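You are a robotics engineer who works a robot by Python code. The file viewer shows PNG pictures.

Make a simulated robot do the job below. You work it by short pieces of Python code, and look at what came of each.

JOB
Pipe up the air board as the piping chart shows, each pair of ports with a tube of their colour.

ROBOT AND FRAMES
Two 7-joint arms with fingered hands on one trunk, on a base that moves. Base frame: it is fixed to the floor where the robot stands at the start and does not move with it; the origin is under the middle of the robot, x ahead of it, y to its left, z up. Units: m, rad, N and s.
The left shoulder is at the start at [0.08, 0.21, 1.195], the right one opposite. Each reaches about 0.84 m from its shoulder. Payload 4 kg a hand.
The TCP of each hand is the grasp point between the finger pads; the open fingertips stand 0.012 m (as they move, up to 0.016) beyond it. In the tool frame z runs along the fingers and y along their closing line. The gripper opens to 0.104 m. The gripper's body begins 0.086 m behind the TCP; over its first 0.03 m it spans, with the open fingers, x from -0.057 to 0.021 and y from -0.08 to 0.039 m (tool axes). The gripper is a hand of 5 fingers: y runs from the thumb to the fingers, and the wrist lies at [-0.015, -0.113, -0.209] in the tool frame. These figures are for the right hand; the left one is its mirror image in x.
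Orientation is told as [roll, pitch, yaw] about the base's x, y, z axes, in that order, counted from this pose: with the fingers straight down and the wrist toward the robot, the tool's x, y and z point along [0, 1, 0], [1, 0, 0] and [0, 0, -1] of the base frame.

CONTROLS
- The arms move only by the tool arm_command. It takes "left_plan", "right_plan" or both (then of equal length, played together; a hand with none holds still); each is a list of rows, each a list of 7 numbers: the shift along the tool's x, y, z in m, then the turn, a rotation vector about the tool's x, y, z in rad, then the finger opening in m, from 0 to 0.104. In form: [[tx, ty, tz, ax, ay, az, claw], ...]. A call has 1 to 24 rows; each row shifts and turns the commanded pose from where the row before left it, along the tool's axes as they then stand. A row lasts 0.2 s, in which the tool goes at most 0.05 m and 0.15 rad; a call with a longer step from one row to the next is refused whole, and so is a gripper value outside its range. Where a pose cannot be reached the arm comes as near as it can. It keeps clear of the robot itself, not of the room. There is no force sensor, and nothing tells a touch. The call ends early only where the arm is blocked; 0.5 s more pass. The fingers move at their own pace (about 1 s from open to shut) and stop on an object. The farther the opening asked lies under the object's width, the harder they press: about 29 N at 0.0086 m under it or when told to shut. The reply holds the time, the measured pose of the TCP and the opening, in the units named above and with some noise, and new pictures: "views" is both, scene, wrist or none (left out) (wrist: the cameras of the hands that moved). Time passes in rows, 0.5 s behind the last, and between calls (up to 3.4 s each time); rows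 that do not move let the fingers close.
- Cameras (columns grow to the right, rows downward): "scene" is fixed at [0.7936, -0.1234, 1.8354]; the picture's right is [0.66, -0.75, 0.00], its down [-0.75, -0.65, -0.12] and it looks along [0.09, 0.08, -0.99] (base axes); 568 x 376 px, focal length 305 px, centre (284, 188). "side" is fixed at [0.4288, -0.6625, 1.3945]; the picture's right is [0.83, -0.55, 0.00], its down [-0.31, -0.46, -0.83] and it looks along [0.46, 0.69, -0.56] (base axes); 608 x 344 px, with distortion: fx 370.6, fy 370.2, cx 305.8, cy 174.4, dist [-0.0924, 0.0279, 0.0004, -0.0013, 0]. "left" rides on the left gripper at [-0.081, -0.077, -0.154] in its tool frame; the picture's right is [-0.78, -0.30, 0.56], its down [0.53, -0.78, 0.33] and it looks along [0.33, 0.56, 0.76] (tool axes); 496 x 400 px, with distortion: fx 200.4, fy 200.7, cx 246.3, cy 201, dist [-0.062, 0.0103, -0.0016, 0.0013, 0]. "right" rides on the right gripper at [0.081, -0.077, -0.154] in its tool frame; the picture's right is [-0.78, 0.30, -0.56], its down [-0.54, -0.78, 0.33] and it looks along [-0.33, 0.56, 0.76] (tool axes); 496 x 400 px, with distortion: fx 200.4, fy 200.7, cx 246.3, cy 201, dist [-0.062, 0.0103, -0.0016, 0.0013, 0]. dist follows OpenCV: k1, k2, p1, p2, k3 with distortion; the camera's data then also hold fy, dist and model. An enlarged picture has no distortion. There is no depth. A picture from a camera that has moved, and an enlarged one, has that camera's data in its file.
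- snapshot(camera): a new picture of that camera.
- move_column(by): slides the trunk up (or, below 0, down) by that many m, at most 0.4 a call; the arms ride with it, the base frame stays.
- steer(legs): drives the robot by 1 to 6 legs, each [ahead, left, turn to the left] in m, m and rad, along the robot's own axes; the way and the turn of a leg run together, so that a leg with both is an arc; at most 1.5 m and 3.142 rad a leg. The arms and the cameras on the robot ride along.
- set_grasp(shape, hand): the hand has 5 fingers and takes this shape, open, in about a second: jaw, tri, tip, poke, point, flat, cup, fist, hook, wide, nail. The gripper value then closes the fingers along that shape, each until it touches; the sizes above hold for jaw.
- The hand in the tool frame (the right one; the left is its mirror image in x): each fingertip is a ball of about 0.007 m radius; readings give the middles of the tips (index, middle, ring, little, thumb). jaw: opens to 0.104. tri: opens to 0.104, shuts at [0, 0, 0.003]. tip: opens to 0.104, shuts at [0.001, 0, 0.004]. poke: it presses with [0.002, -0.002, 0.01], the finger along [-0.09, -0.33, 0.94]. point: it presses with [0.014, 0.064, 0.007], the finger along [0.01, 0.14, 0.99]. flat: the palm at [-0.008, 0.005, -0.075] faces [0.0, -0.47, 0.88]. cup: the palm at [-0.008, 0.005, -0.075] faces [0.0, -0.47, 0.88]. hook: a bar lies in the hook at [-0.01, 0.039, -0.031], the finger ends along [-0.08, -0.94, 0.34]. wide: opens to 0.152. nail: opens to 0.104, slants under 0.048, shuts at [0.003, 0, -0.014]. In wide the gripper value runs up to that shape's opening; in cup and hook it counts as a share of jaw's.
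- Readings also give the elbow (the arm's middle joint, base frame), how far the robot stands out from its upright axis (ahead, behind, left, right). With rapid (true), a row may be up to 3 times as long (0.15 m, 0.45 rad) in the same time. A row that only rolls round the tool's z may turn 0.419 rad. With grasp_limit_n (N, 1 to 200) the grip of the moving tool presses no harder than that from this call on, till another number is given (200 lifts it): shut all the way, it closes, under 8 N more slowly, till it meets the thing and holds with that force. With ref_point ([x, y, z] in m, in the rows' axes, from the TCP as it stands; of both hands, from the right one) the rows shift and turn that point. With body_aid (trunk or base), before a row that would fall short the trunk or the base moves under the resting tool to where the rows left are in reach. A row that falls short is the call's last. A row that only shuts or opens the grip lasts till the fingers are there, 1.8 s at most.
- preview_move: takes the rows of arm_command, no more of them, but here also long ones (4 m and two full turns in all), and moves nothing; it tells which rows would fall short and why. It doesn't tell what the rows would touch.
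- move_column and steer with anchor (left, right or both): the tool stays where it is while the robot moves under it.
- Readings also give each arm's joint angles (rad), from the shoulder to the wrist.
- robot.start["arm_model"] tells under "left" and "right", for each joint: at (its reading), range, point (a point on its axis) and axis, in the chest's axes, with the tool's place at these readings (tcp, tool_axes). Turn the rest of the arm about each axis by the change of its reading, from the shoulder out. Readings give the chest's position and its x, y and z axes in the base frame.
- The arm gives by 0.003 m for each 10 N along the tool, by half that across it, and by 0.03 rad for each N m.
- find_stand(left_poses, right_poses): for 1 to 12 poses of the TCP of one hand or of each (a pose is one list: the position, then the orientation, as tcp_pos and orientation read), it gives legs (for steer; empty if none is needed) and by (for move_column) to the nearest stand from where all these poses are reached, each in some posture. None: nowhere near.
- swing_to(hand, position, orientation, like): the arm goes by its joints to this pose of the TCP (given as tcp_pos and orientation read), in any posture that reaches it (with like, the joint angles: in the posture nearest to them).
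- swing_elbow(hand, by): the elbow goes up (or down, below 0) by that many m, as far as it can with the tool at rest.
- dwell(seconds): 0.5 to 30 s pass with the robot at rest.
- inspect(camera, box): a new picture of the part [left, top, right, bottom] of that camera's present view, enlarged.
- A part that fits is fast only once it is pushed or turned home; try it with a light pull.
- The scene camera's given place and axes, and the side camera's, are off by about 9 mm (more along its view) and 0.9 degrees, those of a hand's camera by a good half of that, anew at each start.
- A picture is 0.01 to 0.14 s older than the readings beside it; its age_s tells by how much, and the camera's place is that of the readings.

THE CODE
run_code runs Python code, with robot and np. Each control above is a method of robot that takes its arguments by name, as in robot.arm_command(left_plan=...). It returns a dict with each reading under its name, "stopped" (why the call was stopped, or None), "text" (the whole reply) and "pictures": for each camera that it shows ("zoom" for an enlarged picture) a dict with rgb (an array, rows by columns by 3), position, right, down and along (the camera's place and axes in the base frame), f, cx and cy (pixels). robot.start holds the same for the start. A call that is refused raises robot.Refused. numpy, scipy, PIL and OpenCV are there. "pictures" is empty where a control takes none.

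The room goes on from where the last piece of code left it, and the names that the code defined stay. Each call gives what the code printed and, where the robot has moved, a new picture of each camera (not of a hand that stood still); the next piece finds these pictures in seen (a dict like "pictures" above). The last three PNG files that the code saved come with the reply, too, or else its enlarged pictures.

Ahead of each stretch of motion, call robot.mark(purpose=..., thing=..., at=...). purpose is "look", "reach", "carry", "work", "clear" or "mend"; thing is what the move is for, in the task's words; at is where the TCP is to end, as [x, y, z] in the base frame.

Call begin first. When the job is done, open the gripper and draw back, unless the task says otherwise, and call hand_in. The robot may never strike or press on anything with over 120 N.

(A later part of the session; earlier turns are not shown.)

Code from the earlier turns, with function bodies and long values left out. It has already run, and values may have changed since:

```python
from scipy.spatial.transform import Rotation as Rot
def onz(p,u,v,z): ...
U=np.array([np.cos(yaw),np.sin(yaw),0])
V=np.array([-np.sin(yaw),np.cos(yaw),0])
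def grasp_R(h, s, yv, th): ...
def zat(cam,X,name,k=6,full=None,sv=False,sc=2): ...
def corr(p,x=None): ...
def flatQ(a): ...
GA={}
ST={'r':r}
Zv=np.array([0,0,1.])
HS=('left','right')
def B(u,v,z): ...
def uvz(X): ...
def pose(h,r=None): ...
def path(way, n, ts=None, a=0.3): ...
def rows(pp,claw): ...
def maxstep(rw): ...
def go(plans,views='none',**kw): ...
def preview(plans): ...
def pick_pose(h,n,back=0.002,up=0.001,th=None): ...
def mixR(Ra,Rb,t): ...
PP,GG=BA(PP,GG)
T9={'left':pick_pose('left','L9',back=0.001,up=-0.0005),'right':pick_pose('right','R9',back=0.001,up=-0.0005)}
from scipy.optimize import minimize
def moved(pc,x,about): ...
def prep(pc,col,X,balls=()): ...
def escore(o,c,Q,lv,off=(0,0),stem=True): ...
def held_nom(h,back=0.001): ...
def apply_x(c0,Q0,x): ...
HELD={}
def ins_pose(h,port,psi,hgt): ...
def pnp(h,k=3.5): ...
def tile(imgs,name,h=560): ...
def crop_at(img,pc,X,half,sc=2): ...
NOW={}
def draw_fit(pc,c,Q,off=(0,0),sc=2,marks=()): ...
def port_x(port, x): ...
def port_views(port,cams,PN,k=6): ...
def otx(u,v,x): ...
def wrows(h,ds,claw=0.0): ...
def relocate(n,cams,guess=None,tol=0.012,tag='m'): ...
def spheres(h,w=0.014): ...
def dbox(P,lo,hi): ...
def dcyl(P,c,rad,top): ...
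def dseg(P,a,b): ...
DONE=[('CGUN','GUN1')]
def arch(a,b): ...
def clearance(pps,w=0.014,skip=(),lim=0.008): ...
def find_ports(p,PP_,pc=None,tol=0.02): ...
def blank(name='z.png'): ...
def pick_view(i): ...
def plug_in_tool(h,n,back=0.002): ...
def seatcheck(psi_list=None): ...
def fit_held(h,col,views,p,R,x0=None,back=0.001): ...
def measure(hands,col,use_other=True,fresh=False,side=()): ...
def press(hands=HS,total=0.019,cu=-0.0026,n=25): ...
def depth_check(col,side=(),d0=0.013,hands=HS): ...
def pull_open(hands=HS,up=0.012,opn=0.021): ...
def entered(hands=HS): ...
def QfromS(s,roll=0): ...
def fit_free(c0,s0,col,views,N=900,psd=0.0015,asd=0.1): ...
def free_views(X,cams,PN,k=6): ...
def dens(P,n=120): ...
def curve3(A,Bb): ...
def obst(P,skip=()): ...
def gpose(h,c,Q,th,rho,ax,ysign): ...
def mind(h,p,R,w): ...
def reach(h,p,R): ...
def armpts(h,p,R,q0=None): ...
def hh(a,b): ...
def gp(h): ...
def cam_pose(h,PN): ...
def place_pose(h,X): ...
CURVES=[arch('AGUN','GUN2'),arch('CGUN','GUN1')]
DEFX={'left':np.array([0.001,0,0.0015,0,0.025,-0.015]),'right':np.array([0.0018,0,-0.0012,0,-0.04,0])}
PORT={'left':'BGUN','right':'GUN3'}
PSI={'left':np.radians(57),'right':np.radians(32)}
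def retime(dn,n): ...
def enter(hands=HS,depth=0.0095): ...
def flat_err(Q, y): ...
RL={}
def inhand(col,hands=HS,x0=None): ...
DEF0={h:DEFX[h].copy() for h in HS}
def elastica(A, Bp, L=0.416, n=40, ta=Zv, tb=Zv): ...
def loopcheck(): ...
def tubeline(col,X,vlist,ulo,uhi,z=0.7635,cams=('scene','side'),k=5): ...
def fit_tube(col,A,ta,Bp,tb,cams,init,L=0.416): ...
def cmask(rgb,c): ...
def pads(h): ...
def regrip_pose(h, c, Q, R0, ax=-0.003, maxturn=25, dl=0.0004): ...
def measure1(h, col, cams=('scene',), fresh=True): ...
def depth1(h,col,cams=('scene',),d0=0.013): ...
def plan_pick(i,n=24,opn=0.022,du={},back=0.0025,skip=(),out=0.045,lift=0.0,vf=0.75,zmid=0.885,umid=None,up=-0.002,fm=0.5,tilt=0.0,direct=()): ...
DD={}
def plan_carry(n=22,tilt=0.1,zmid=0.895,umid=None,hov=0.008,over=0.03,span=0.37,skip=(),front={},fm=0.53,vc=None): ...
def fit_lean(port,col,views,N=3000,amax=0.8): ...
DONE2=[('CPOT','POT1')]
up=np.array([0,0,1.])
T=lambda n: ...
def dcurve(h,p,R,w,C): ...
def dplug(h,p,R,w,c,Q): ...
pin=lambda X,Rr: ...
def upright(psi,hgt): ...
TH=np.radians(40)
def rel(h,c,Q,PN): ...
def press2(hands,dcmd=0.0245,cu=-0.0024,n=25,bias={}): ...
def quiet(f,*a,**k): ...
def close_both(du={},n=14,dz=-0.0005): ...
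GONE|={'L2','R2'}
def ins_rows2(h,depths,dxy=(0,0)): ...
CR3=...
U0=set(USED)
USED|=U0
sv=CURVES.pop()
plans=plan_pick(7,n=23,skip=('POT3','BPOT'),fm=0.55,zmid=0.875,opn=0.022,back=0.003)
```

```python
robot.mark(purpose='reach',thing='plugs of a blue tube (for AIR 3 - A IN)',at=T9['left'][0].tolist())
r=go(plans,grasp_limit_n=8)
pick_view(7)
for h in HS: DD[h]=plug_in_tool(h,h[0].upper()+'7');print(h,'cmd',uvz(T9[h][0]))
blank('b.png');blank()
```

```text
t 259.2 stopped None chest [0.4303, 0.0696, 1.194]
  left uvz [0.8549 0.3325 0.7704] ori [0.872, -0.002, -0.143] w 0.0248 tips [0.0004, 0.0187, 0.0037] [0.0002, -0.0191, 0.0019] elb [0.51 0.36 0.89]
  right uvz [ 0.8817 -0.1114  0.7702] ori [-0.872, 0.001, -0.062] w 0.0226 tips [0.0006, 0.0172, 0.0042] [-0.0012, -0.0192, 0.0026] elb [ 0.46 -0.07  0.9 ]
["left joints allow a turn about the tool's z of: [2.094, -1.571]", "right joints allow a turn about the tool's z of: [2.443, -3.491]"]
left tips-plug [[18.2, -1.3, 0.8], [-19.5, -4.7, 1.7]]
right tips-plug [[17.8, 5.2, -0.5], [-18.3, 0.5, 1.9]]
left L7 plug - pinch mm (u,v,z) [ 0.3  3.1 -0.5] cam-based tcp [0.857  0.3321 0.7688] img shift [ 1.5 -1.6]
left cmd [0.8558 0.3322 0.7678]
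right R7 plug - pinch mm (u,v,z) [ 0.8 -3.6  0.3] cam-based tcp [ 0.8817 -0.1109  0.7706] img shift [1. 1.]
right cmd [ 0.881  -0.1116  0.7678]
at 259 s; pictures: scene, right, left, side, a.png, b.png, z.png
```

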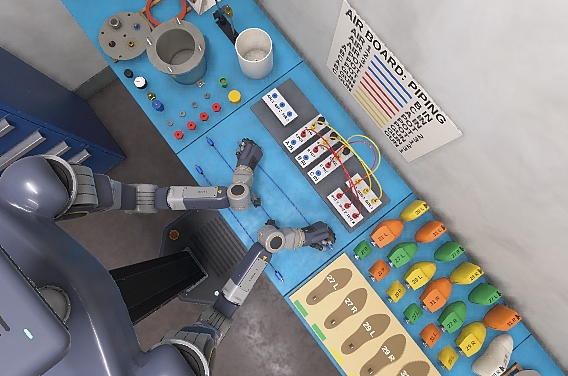

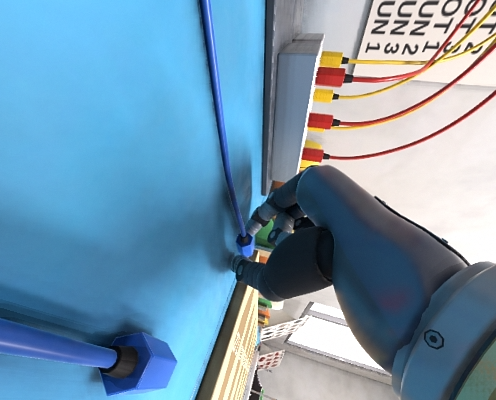

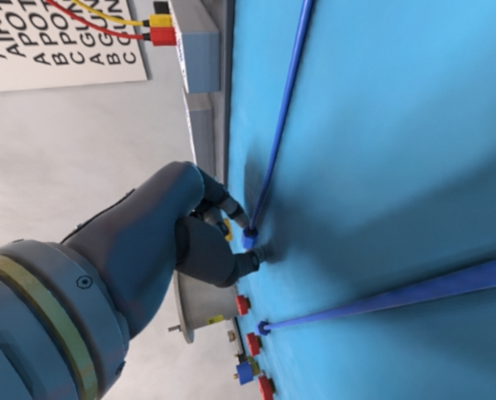

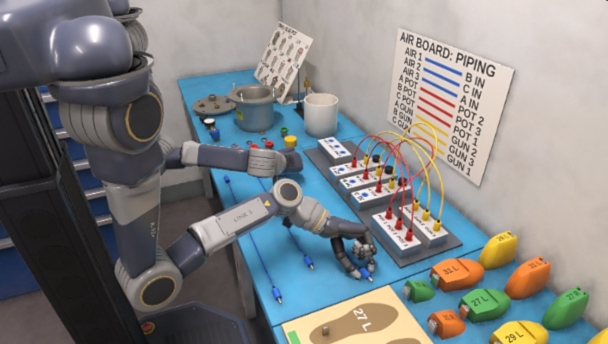

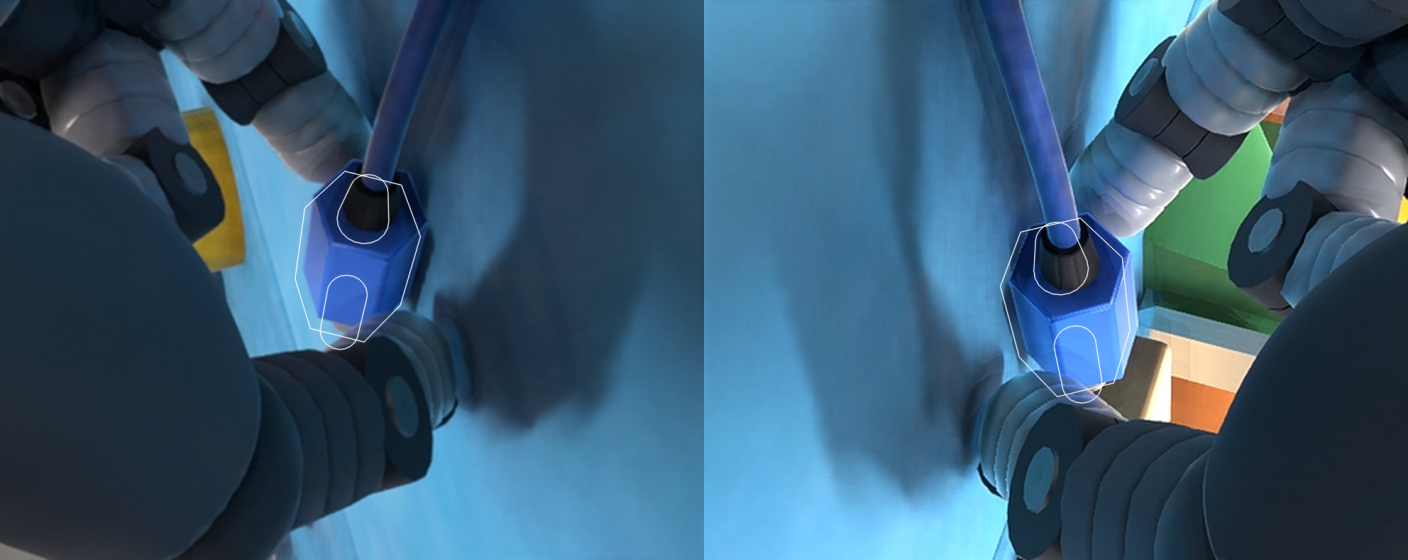

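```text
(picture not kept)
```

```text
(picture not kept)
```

```python
r=close_both({'right':0.0005,'left':0.0003},n=9)
inhand('b')
for h in HS: pads(h)
GONE|={'L7','R7'};PORT.update(left='AIR3',right='AIN');PSI.update(left=np.radians(10),right=np.radians(45))
DEFX['left'][:3]=[0.002,0.0005,0.0015];DEFX['right'][:3]=[0.002,0.0005,-0.0015]
plans=plan_carry(tilt=0.0,zmid=0.885,umid=0.925,over={'left':0.028,'right':0.025},front={'left':0.0,'right':0.02},fm=0.57);pv=robot.preview_move(left_plan=plans['left'],right_plan=plans['right']);print(pv['text'][:300])
```

```text
t 260.3 stopped None chest [0.4301, 0.0695, 1.194]
  left uvz [0.8575 0.3319 0.7702] ori [0.872, -0.003, -0.143] w 0.0153 tips [-0.0011, 0.0127, 0.0026] [-0.0007, -0.0132, 0.0022] elb [0.51 0.36 0.89]
  right uvz [ 0.8816 -0.1113  0.7707] ori [-0.873, -0.006, -0.062] w 0.0089 tips [0.0007, 0.0144, 0.0045] [-0.0006, -0.0123, 0.0028] elb [ 0.46 -0.07  0.9 ]
["left joints allow a turn about the tool's z of: [2.094, -1.571]", "right joints allow a turn about the tool's z of: [2.443, -3.491]"]
left shift mm [ 2.2 -0.2  0.4] roll,pitch,yaw deg [ 2.4  0.1 -1. ] offs [] score [41.9, 41.8, 41.7]
right shift mm [1.4 1.3 0.2] roll,pitch,yaw deg [-1.6  0.  -2. ] offs [] score [43.7, 43.7, 43.7]
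left gap 0.0259 plug beyond index/thumb (mm) [0.3 0.9] axial [4.8 4.8]
right gap 0.0268 plug beyond index/thumb (mm) [-1.2  0.8] axial [2.2 2.7]
[array([0.024, 0.127]), array([0.035, 0.143])]
 clear left {'table': (0.0041, 'idip', 0)}
 clear right {'table': (0.0041, 'idip', 0)}
 hand-hand 0.035 9
every row is in reach
left fingertips at the last pose, as now bent (base frame): [[1.109, 0.113, 0.839], [1.092, 0.159, 0.877], [1.09, 0.177, 0.872], [1.089, 0.189, 0.868], [1.083, 0.115, 0.839]]
right fingertips at the last pose, as now bent (base frame): [[1.034, 0.022, 0.836], [0.988, 0.013, 0.8
at 260 s; pictures: scene, right, left, side, a.png, b.png, z.png
```

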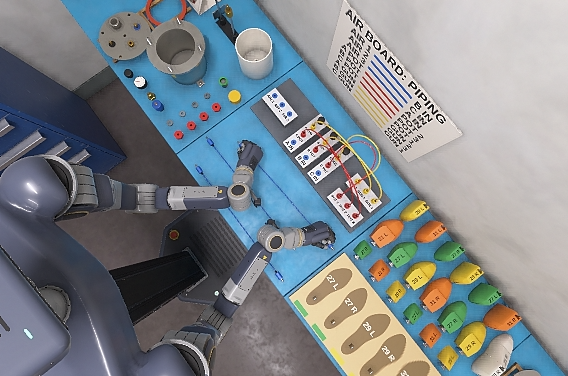

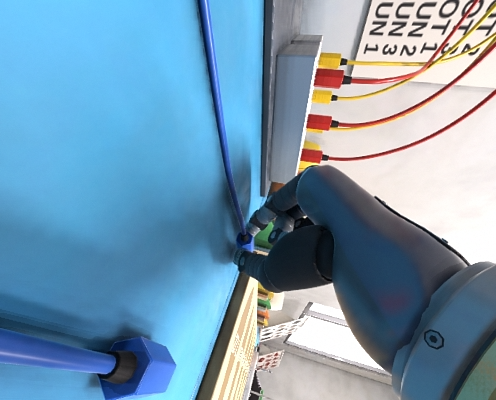

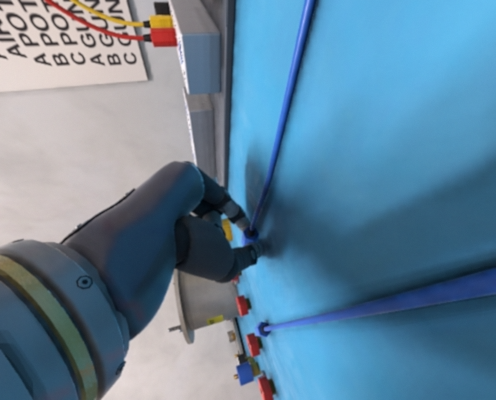

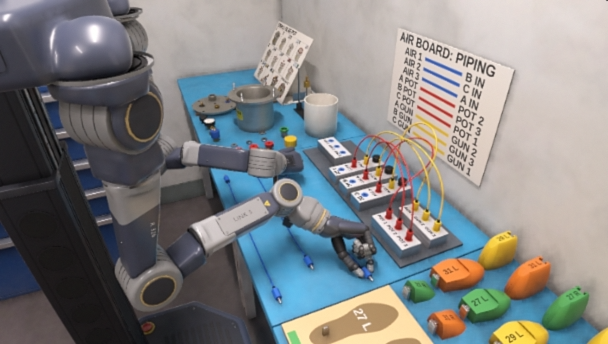

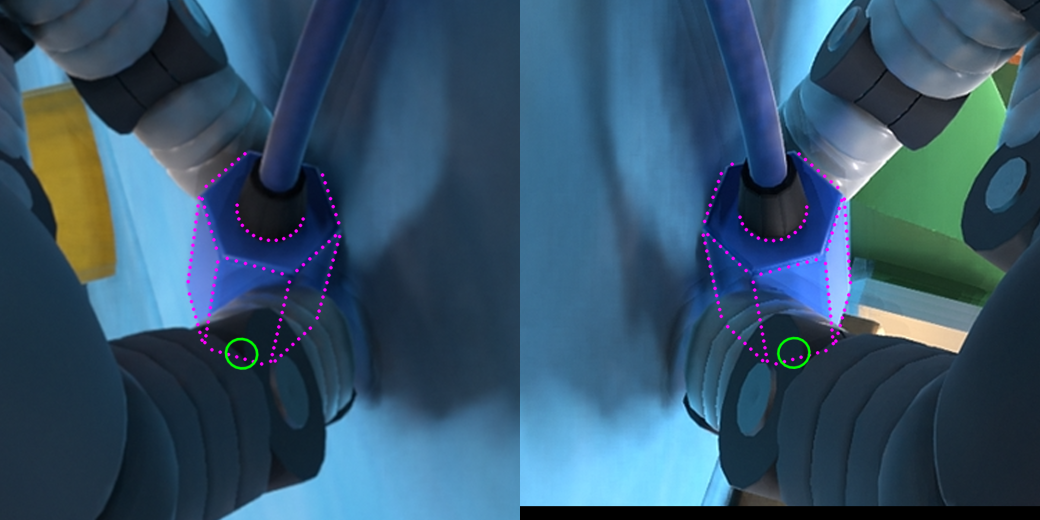

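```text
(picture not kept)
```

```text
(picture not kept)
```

```python
robot.mark(purpose='carry',thing='blue tube to ports AIR 3 and A IN',at=ST['pps']['left'][-1][0].tolist())
r=go(plans,grasp_limit_n=9)
measure1('left','b',cams=('right','side','scene'));measure1('right','b',cams=('left','scene'))
```

```text
t 266.3 stopped None chest [0.4334, 0.0684, 1.1947]
  left uvz [1.0539 0.3242 0.841 ] ori [-0.725, -0.009, -0.011] w 0.0 tips [-0.0018, 0.0052, 0.0037] [0.0005, -0.0042, 0.0027] elb [0.63 0.35 0.93]
  right uvz [0.9972 0.2277 0.8394] ori [0.735, -0.002, -0.975] w 0.0078 tips [0.0006, 0.0141, 0.0048] [-0.0001, -0.013, 0.0033] elb [0.55 0.07 0.93]
["left joints allow a turn about the tool's z of: [1.222, -1.92]", "right joints allow a turn about the tool's z of: [2.443, -0.873]"]
left pnp 2 ports; shift [ 0.4  0.3 -0.8] rot [ 0.5 -0.2  0.3] rms mm 0.08
right pnp 3 ports; shift [-0.1 -0.2 -0.5] rot [-0.5  0.2  0.2] rms mm 0.05
left shift mm [ 3.7 -1.1  0.9] roll,pitch,yaw deg [-12.4   4.5  -1.2] offs [-0.  -0.1  0.1 -0.1 -0.2  0.8] score [10.0, 9.3, 9.0]
  == left AIR3 tip-port mm (u,v,z) [-0.8  1.3  7. ] lean deg [-1.3  2.8]
left gap 0.0097 plug beyond index/thumb (mm) [-0.5  1.9] axial [5.9 5.2]
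left pnp 2 ports; shift [ 0.4  0.3 -0.8] rot [ 0.5 -0.2  0.4] rms mm 0.08
right pnp 3 ports; shift [-0.1 -0.2 -0.5] rot [-0.5  0.2  0.2] rms mm 0.05
right shift mm [ 2.8  0.6 -1. ] roll,pitch,yaw deg [ 7.3 -1.1 -0.9] offs [ 0.1 -0.1  0.1 -0.3] score [151.3, 150.5, 149.8]
  == right AIN tip-port mm (u,v,z) [-1.4 -0.4  7.3] lean deg [0.1 1.3]
right gap 0.0272 plug beyond index/thumb (mm) [-0.1  1.4] axial [3.4 4.1]
at 266 s; pictures: scene, right, left, side, m_left.png, m_right.png, z.png
```

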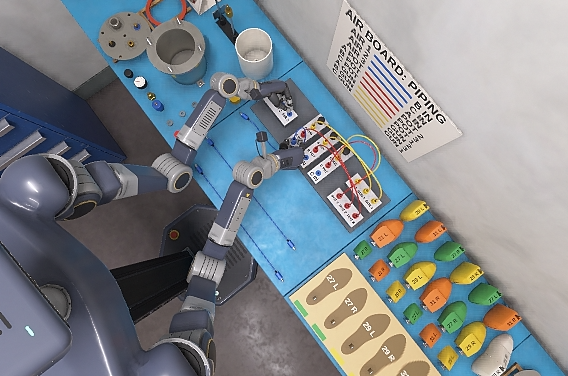

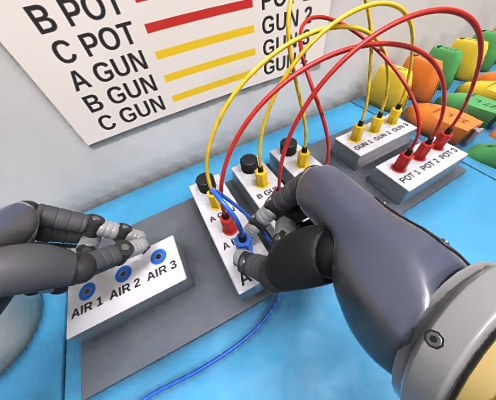

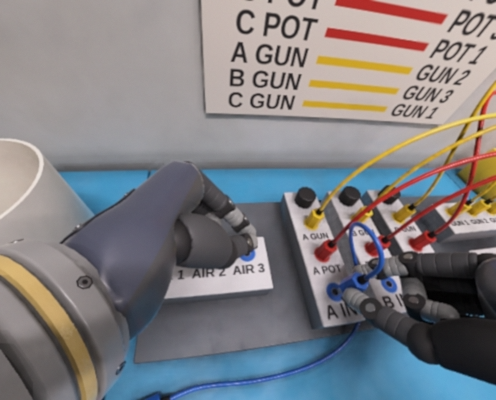

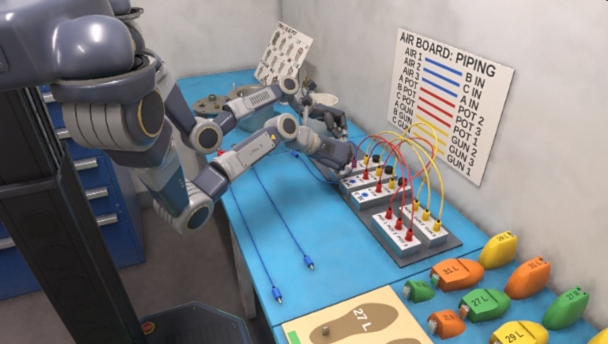

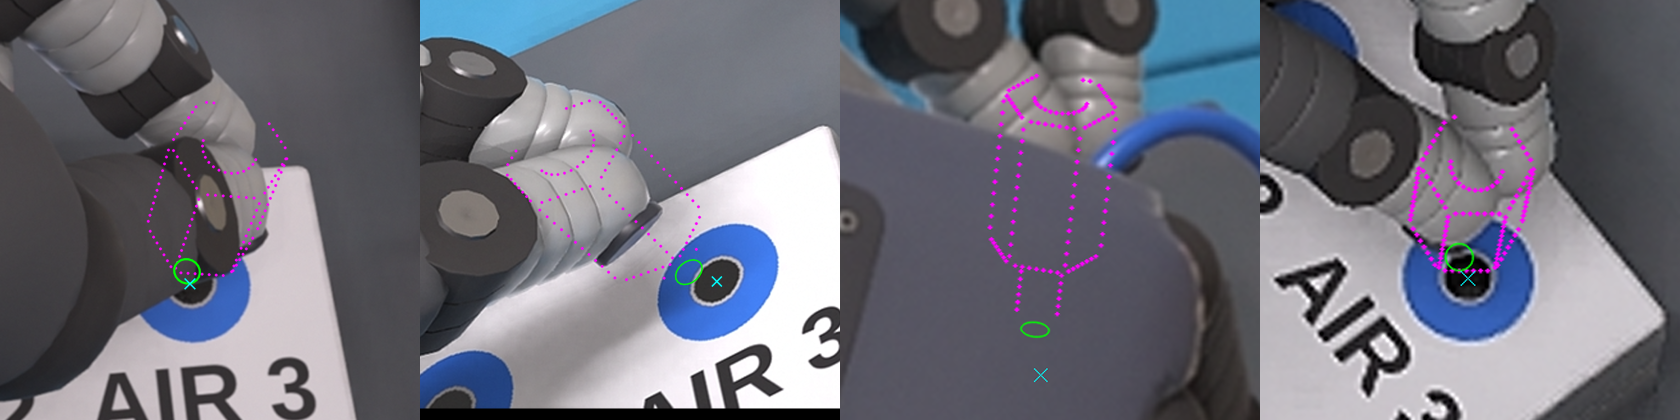

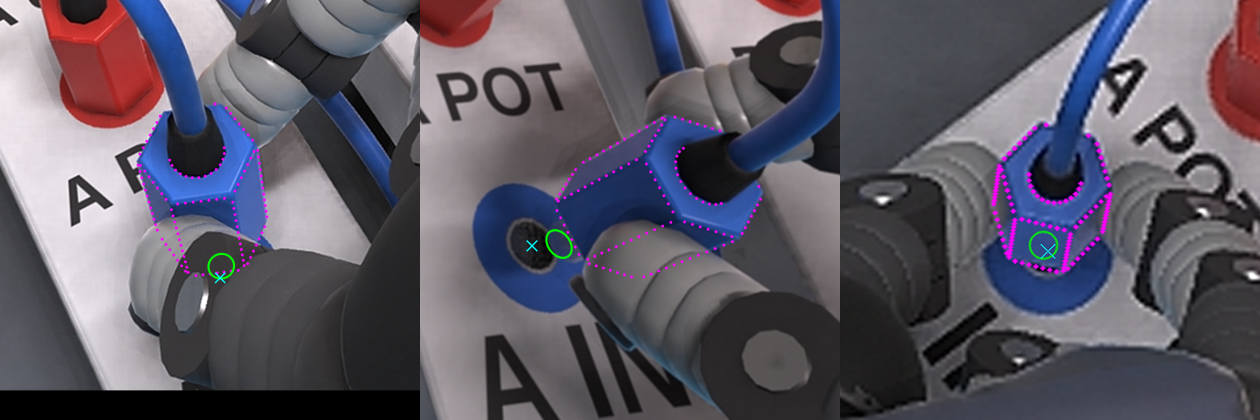

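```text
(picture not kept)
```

```python
X=B(0.99,0.24,0.81);ims=[]
for cam,k_ in(('left',2.6),('scene',4.5)):
    ims.append(np.asarray(zat(cam,X,'tmp',k=k_)['rgb']).astype(np.uint8))
tile(ims,'a.png',560)
ims=[np.asarray(zat(cam,X_,'tmp',k=k_)['rgb']).astype(np.uint8) for cam,k_,X_ in(('right',2.4,X),('side',4,X))];tile(ims,'b.png',560)
ims=[np.asarray(zat(cam,B(0.92,0.38,0.767),'tmp',k=k_)['rgb']).astype(np.uint8) for cam,k_ in(('scene',5),('side',5))];tile(ims,'c.png',420)
```

```text
at 266 s; pictures: a.png, b.png, c.png
```

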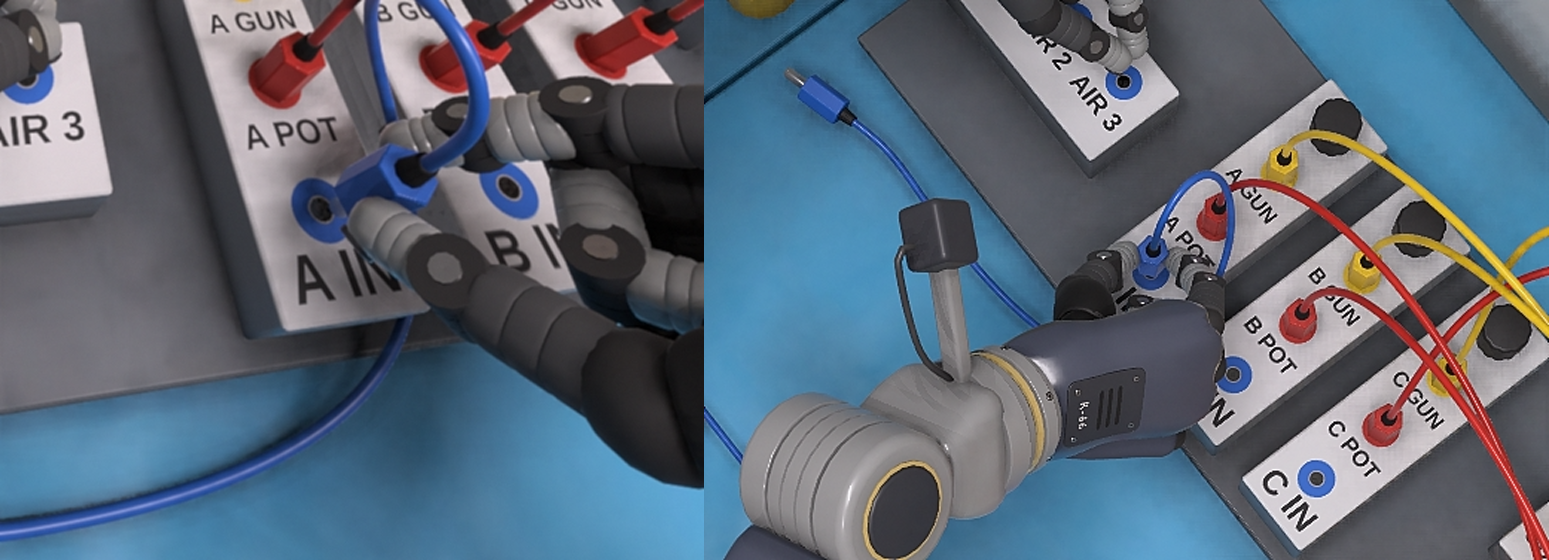

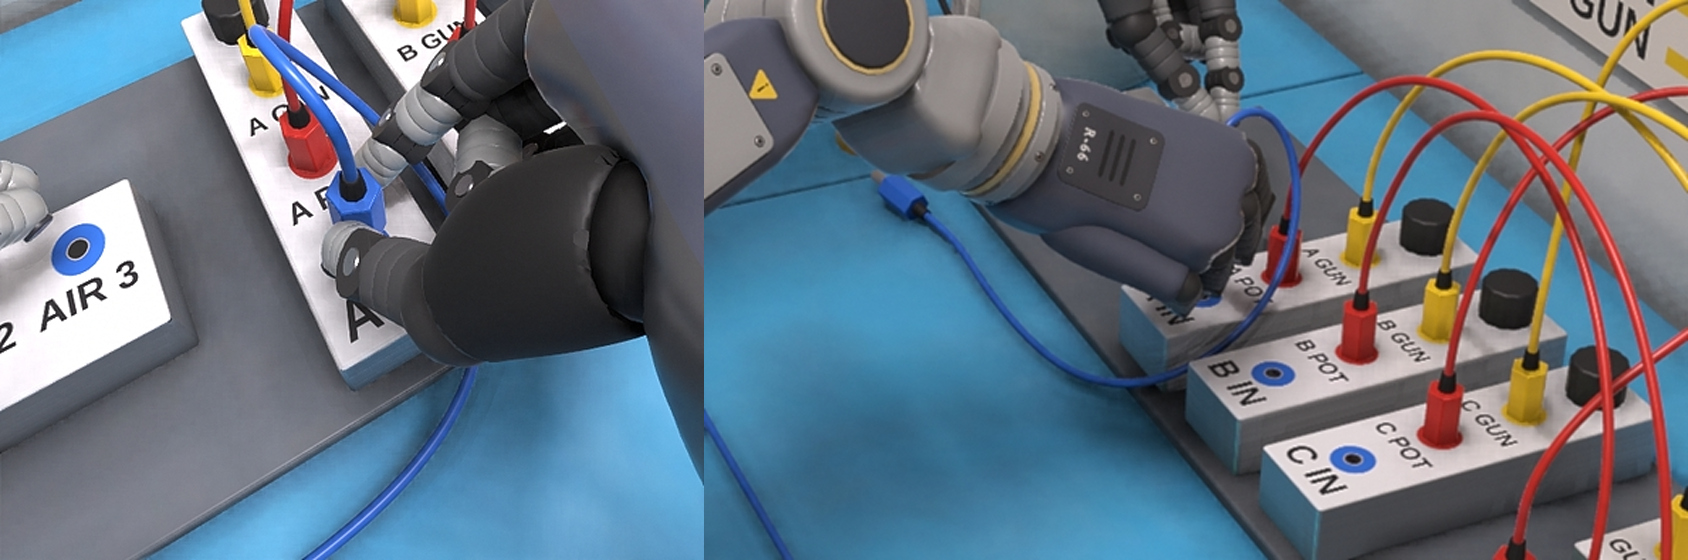

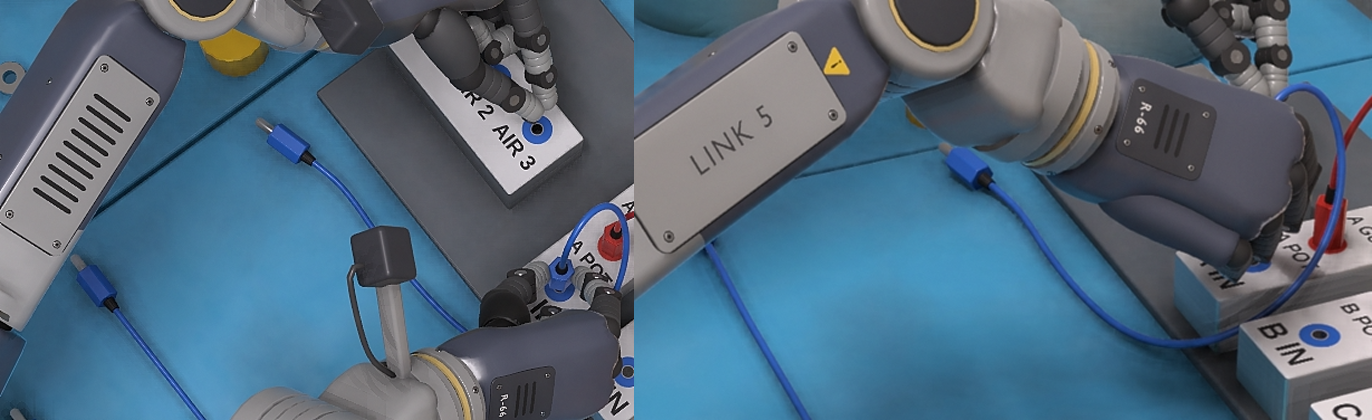

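```python
pr0,Rr0=NOW['right']['p'],NOW['right']['R'];pl0,Rl0=NOW['left']['p'],NOW['left']['R']
RpR=grasp_R('right',-V,U,TH);RpL=grasp_R('left',V,U,TH)
wR=[(pr0,Rr0),(B(0.955,0.222,0.875),mixR(Rr0,RpR,0.08)),(B(0.91,0.15,0.885),mixR(Rr0,RpR,0.35)),(B(0.905,0.04,0.84),mixR(Rr0,RpR,0.62))]
wL=[(pl0,Rl0),(B(1.02,0.345,0.865),mixR(Rl0,RpL,0.08)),(B(0.96,0.39,0.875),mixR(Rl0,RpL,0.35)),(B(0.925,0.40,0.85),mixR(Rl0,RpL,0.62))]
pps=retime({'right':path(wR,100,ts=[0,0.25,0.6,1],a=0.15),'left':path(wL,100,ts=[0,0.25,0.6,1],a=0.15)},18)
plans={'right':rows(pps['right'],0.0),'left':rows(pps['left'],np.r_[0.008,0.016,[0.024]*16])};print([maxstep(x) for x in plans.values()]);clearance(pps,0.02,lim=0.02)
pv=robot.preview_move(left_plan=plans['left'],right_plan=plans['right']);print(pv['text'][:200])
print(uvz(pps['left'][-1][0]+pps['left'][-1][1]@np.array([0.015,-0.113,-0.209])));blank()
```

```text
[(np.float64(0.020403456265919436), np.float64(0.09509633639220316)), (np.float64(0.015442137909620443), np.float64(0.08730936262073782))]
 clear right {}
 clear left {}
 hand-hand 0.024 13
every row is in reach
left fingertips at the last pose, as now bent (base frame): [[0.99, 0.215, 0.845], [0.978, 0.21, 0.908], [0.976, 0.224, 0.918], [0.976, 0.234, 0.927], [0.98, 0.217, 0.846]]
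right
[0.8069 0.3518 1.051 ]
at 266 s; pictures: scene, side, z.png
```

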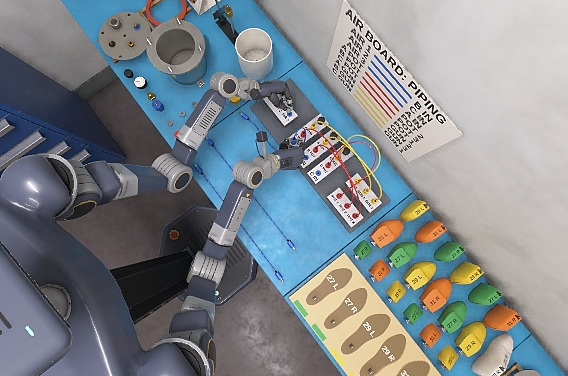

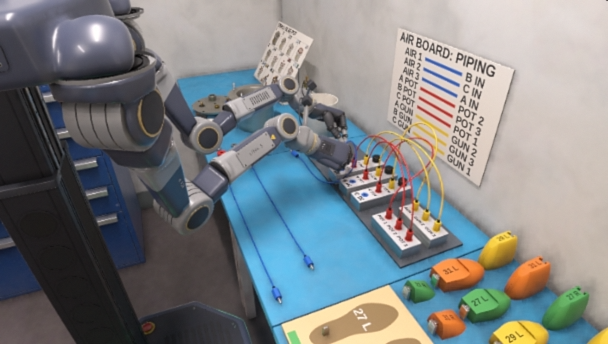

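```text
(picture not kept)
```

```python
wL=[(pl0,Rl0),(B(1.02,0.345,0.865),mixR(Rl0,RpL,0.06)),(B(0.96,0.39,0.875),mixR(Rl0,RpL,0.24)),(B(0.925,0.40,0.85),mixR(Rl0,RpL,0.55))]
pps=retime({'right':path(wR,100,ts=[0,0.25,0.6,1],a=0.15),'left':path(wL,100,ts=[0,0.25,0.6,1],a=0.15)},18)
plans={'right':rows(pps['right'],0.0),'left':rows(pps['left'],np.r_[0.008,0.016,[0.024]*16])};clearance(pps,0.02,lim=0.02)
robot.mark(purpose='mend',thing='straighten the blue tube after its left plug dropped',at=pps['right'][-1][0].tolist())
r=go(plans,grasp_limit_n=9);T9['right']=pps['right'][-1]
inhand('b',('right',));pads('right')
ims=[np.asarray(zat(cam,B(0.91,0.24,0.78),'tmp',k=k_)['rgb']).astype(np.uint8) for cam,k_ in(('scene',2.4),('side',2.4))];tile(ims,'b.png',480)
```

```text
clear right {}
 clear left {}
 hand-hand 0.052 14
t 270.3 stopped None chest [0.432, 0.0699, 1.1947]
  left uvz [0.9245 0.4003 0.8487] ori [0.151, -0.05, -0.118] w 0.0239 tips [0.0001, 0.0192, 0.0041] [0.0002, -0.0198, 0.0028] elb [0.54 0.36 0.9 ]
  right uvz [0.9041 0.0384 0.8395] ori [-0.258, -0.154, -0.481] w 0.0077 tips [0.0006, 0.0141, 0.0048] [-0.0001, -0.013, 0.0033] elb [0.53 0.01 0.9 ]
["left joints allow a turn about the tool's z of: [3.491, -3.142]", "right joints allow a turn about the tool's z of: [2.443, -2.269]"]
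right shift mm [ 1.9  0.2 -1.1] roll,pitch,yaw deg [ 6.7  0.2 -1. ] offs [] score [50.7, 50.7, 50.7]
right gap 0.0272 plug beyond index/thumb (mm) [-0.1  1.4] axial [2.5 3.2]
at 270 s; pictures: scene, right, left, side, a.png, z.png, b.png
```

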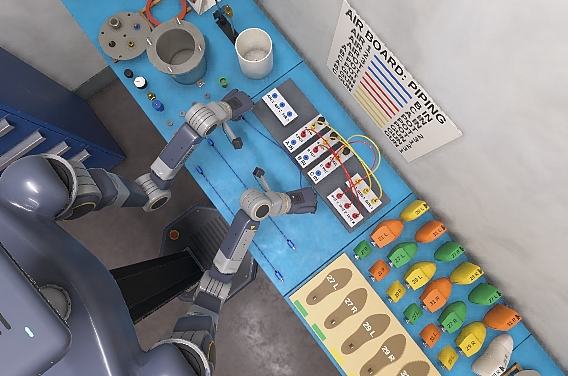

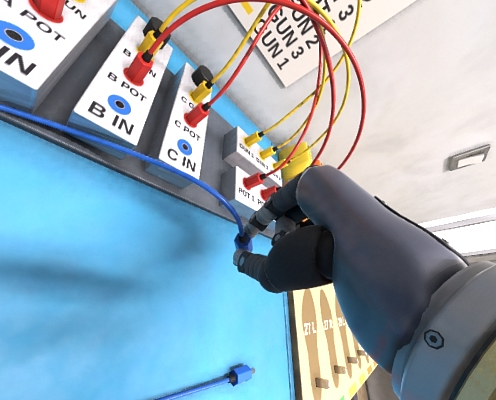

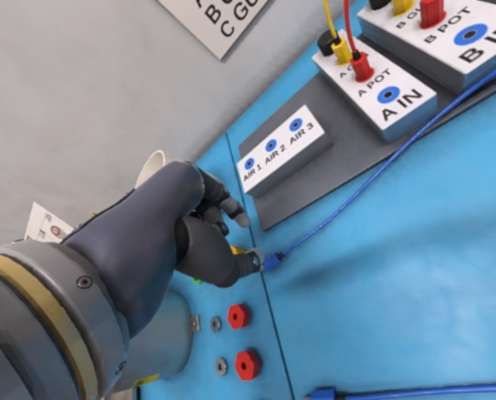

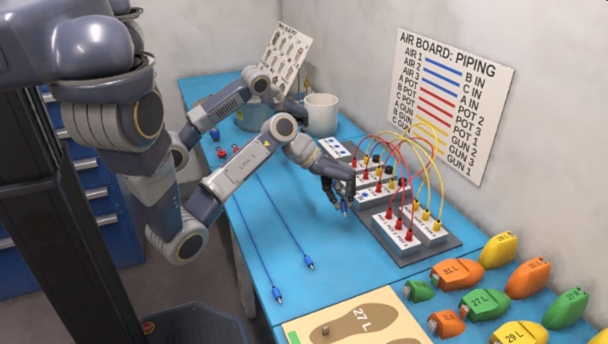

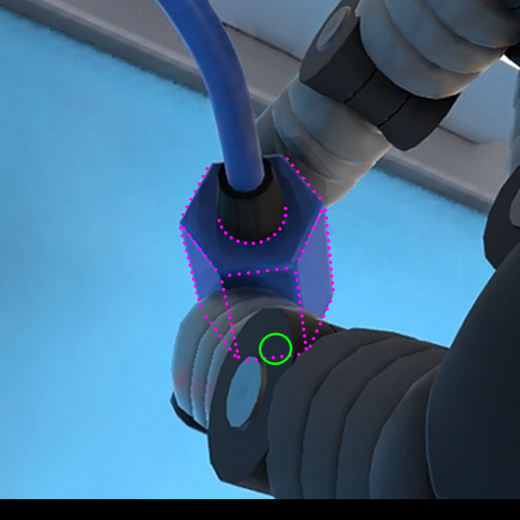

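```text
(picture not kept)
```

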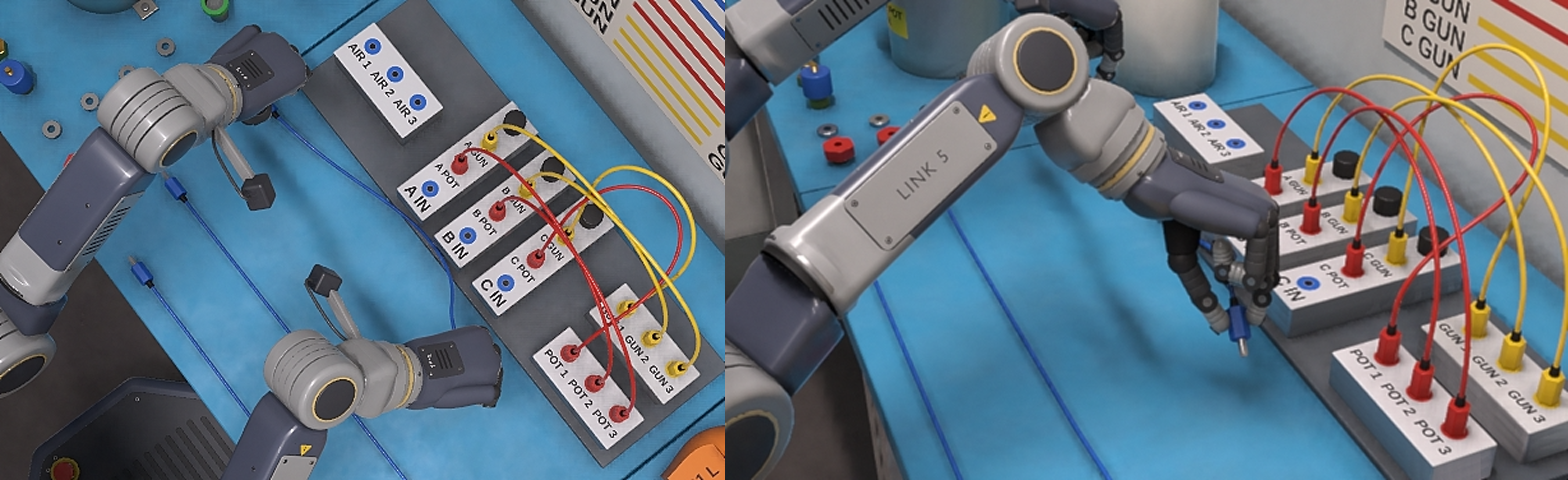

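```python
PN={'left':pnp('left')};f=robot.snapshot(camera='left')['pictures']['left'];f['cam']='left';fc=moved(corr(f),*PN['left'][:2])
X0=onz(fc,269,263,0.767);Xb=onz(fc,283,255,0.767);s0=(X0-Xb);s0/=np.linalg.norm(s0);print(uvz(X0),uvz(s0))
vs=free_views(X0,['left','scene','side','right'],PN);c7,Q7=fit_free(X0,s0,'b',vs[:1],psd=0.002,asd=0.1,N=2000)
tile([crop_at(draw_fit(v,c7,Q7,sc=3),v,c7,0.04,3) for v in vs],'a.png',460);blank('b.png');blank()
```

```text
left pnp 5 ports; shift [ 0.3 -0.9 -0.4] rot [-0.5  0.2 -0.1] rms mm 0.06
[0.9181 0.44   0.767 ] [-0.0654  0.9979  0.    ]
centre [0.919  0.4361 0.7653] stem dir [-0.1478  0.9882  0.0406] tip [0.9151 0.4618 0.7664] roll 1 score [50, 44] offs [-0.  -0.1]
at 270 s; pictures: a.png, b.png, z.png
```

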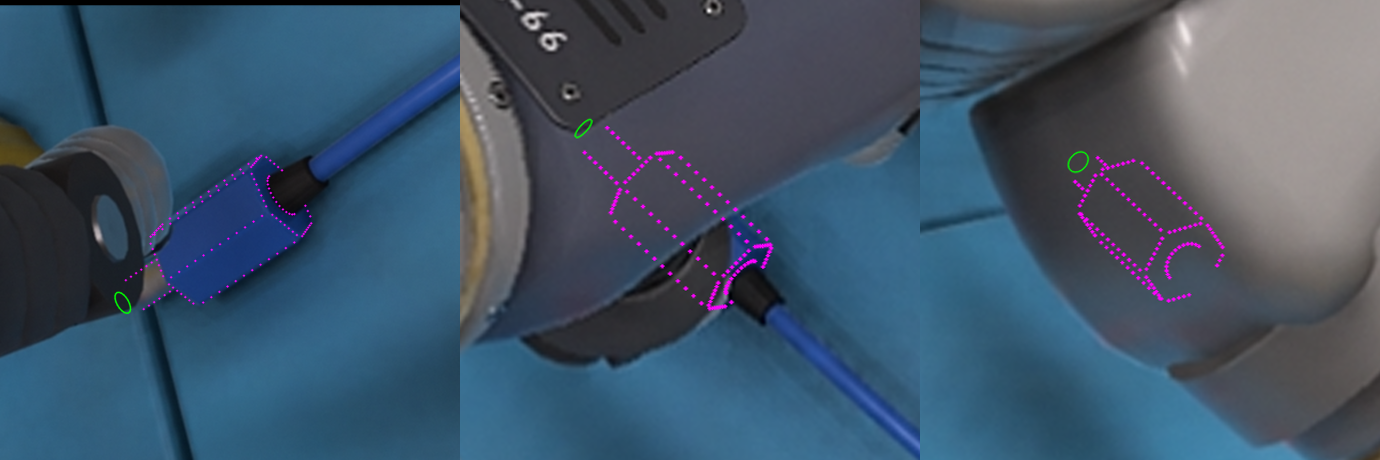

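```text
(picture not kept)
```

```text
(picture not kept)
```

```python
def fit_lying(c0,a0,col,views):
    O=[prep(v,col,c0) for v in views];n=len(O)
    def cost(y,lv): return -sum(escore(o,np.r_[c0[:2]+1e-3*y[:2],0.7672],flatQ(a0+0.05*y[2]),lv,1e-3*y[3+2*i:5+2*i]) for i,o in enumerate(O))+0.7*np.sum((y[3:]/0.5)**2)
    rg=np.random.default_rng(0);C=[np.r_[rg.normal(size=3)*[1.5,1.5,1.5],[0]*(2*n)] for _ in range(600)];C.sort(key=lambda y:cost(y,0))
    def nm(y,lv,st): return minimize(cost,y,args=(lv,),method='Nelder-Mead',options=dict(initial_simplex=np.vstack([y,y+st*np.eye(len(y))]),maxfev=400,xatol=0.02,fatol=0.02))
    S=sorted([nm(nm(y,0,0.6).x,1,0.3) for y in C[:4]],key=lambda s:s.fun);y=S[0].x;X=np.r_[c0[:2]+1e-3*y[:2],0.7676];a=a0+0.05*y[2]
    print(uvz(X),uvz(flatQ(a)[:,0]),[round(-s.fun) for s in S],y[3:].round(1));return X,a
a0=np.arctan2(Q7[1,0],Q7[0,0]);print(uvz(flatQ(a0)[:,0]))
GG['L7'],GA['L7']=fit_lying(c7,a0,'b',vs[:2])
tile([crop_at(draw_fit(v,GG['L7'],flatQ(GA['L7']),sc=3),v,c7,0.04,3) for v in vs[:2]],'a.png',460)
print('yellow cap',uvz(onz(fc,238,250,0.775)))
h='left';pl0,Rl0=cam_pose(h,PN);p,R=pick_pose(h,'L7',back=0.0025,up=-0.002);T9[h]=(p,R)
pp=retime({h:path([(pl0,Rl0),(p+0.025*Zv-0.004*V,R),(p,R)],60,ts=[0,0.72,1],a=0.2)},10)[h];pl=rows(pp,np.r_[[0.024]*7,[0.022]*3]);print(maxstep(pl))
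clearance({h:pp,'right':[pose('right')]*len(pp)},0.022,skip=('L7',));print(robot.preview_move(left_plan=pl)['text'][:100]);blank('b.png');blank()
```

```text
[-0.1479  0.989   0.    ]
[0.9186 0.4346 0.7676] [-0.1369  0.9906  0.    ] [60, 60, 59, 59] [ 0.   0.1  0.  -0.1]
yellow cap [0.9531 0.4819 0.775 ]
(np.float64(0.010664564727388203), np.float64(0.1429999999999858))
 clear left {'table': (0.0046, 'idip', 10)}
 clear right {}
 hand-hand 0.002 6
every row is in reach
left fingertips at the last pose, as now bent (base frame): [[1.004, 0.248, 0.
at 270 s; pictures: scene, side, a.png, b.png, z.png
```

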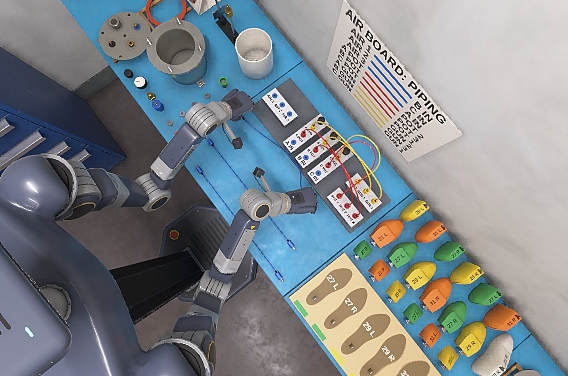

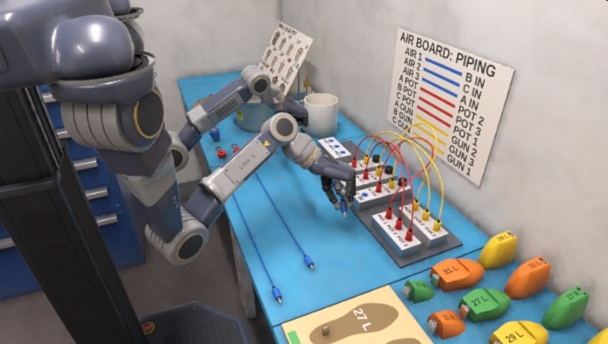

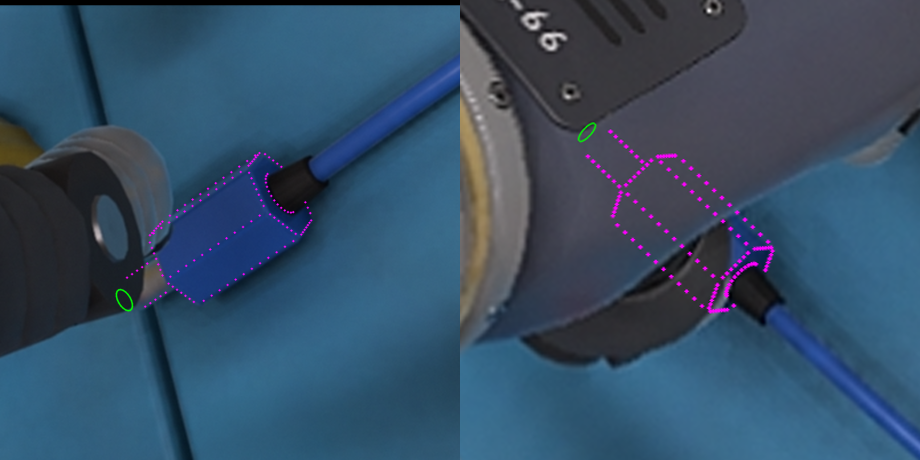

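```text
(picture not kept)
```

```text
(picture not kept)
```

```python
def hhd(pl_,pr_):
    W=[]
    for h_,(p_,R_) in zip(HS,(pl_,pr_)): nm,C,rad=spheres(h_,0.02);W.append(p_+C@R_.T)
    d=np.linalg.norm(W[0][:,None]-W[1][None],axis=2)-rad[:,None]-rad[None];i,j=np.unravel_index(d.argmin(),d.shape);return round(float(d.min()),3),nm[i],nm[j]
print([hhd(x,pose('right')) for x in pp])
pr,Rr=T9['right']
for f_ in(0.55,0.48,0.4): print(f_,[hhd(x,(pr,mixR(Rr0,RpR,f_)))[0] for x in pp])
for yaw in(0.15,0.3): print('yaw',yaw,[hhd(x,(pr,Rot.from_rotvec(Zv*yaw).as_matrix()@Rr))[0] for x in pp])
```

```text
[(0.058, 'cam', 'cam'), (0.045, 'cam', 'cam'), (0.028, 'cam', 'cam'), (0.025, 'cam', 'cam'), (0.032, 'wrist', 'cam'), (0.011, 'wrist', 'cam'), (0.002, 'wrist', 'cam'), (0.003, 'wrist', 'cam'), (0.009, 'wrist', 'cam'), (0.015, 'wrist', 'cam'), (0.017, 'wrist', 'cam')]
0.55 [0.063, 0.05, 0.037, 0.037, 0.037, 0.018, 0.012, 0.015, 0.021, 0.027, 0.03]
0.48 [0.073, 0.062, 0.051, 0.053, 0.047, 0.031, 0.026, 0.03, 0.037, 0.043, 0.046]
0.4 [0.087, 0.078, 0.069, 0.071, 0.061, 0.047, 0.044, 0.048, 0.055, 0.061, 0.065]
yaw 0.15 [0.069, 0.056, 0.041, 0.038, 0.039, 0.019, 0.01, 0.011, 0.016, 0.021, 0.024]
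yaw 0.3 [0.087, 0.076, 0.062, 0.059, 0.055, 0.036, 0.028, 0.029, 0.033, 0.038, 0.04]
at 270 s; pictures: none, as the robot has not moved
```

```python
pr2=(pr+0.006*V+0.003*Zv,mixR(Rr0,RpR,0.45));ph=(p+0.022*Zv-0.004*V,R)
pps=retime({'left':path([(pl0,Rl0),ph],40,a=0.2),'right':path([(pr,Rr),pr2,pr2],40,ts=[0,0.7,1],a=0.2)},9)
plans={'left':rows(pps['left'],0.024),'right':rows(pps['right'],0.0)};print([maxstep(x) for x in plans.values()]);clearance(pps,0.022,skip=('L7',))
robot.mark(purpose='mend',thing='dropped blue plug on the bench',at=p.tolist())
r=go(plans,grasp_limit_n=9);T9['right']=pr2
Gold=GG['L7'].copy();vs=free_views(Gold,['left','scene'],{});X,a=fit_lying(Gold,GA['L7'],'b',vs[:1]);print('moved',uvz(X-Gold),a-GA['L7'])
tile([crop_at(draw_fit(v,X,flatQ(a),sc=3),v,X,0.04,3) for v in vs],'a.png',460);blank('b.png');blank()
plug_in_tool('left','L7')
```

```text
[(np.float64(0.008360291511609058), np.float64(0.09328413186610808)), (np.float64(0.00177299822145088), np.float64(0.07854963152925276))]
 clear left {}
 clear right {}
 hand-hand 0.034 9
t 273.2 stopped None chest [0.4319, 0.0697, 1.1947]
  left uvz [0.9202 0.4258 0.7889] ori [0.875, 0.0, -0.057] w 0.0239 tips [0.0001, 0.0192, 0.0041] [0.0002, -0.0198, 0.0028] elb [0.54 0.35 0.9 ]
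  right uvz [0.9056 0.0439 0.8414] ori [0.015, -0.168, -0.623] w 0.0077 tips [0.0006, 0.0141, 0.0048] [-0.0001, -0.013, 0.0033] elb [ 0.51 -0.01  0.9 ]
["left joints allow a turn about the tool's z of: [2.443, -1.571]", "right joints allow a turn about the tool's z of: [2.618, -4.363]"]
[0.9195 0.4322 0.7676] [-0.1253  0.9921  0.    ] [55, 55, 55, 55] [ 0.8 -0.1]
moved [ 0.0009 -0.0024  0.    ] -0.011715418626927265
left L7 plug - pinch mm (u,v,z) [ -0.6   6.  -19.3] cam-based tcp [0.9215 0.426  0.7873] img shift [ 1.4 -1.9]
at 273 s; pictures: scene, right, left, side, a.png, b.png, z.png
```

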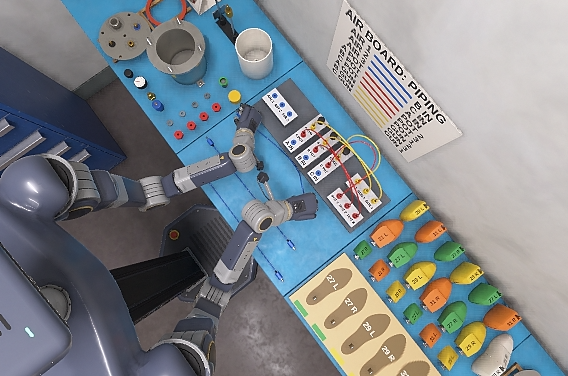

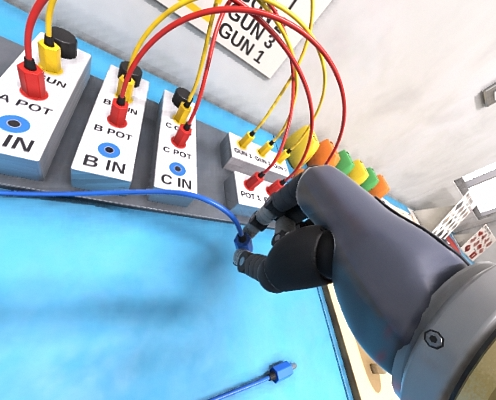

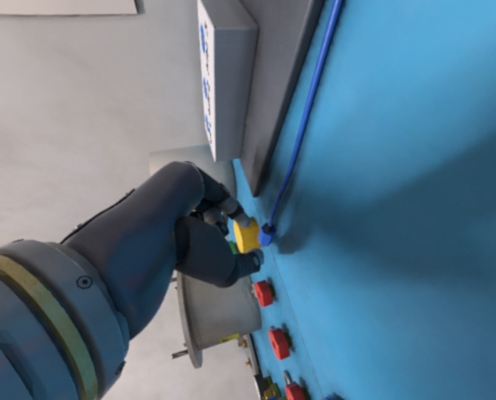

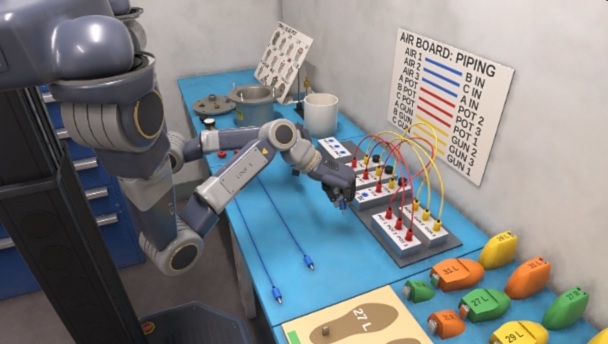

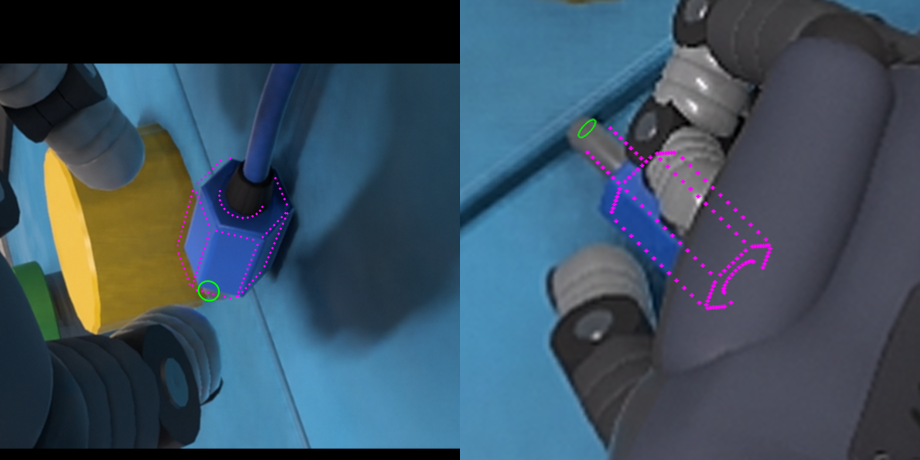

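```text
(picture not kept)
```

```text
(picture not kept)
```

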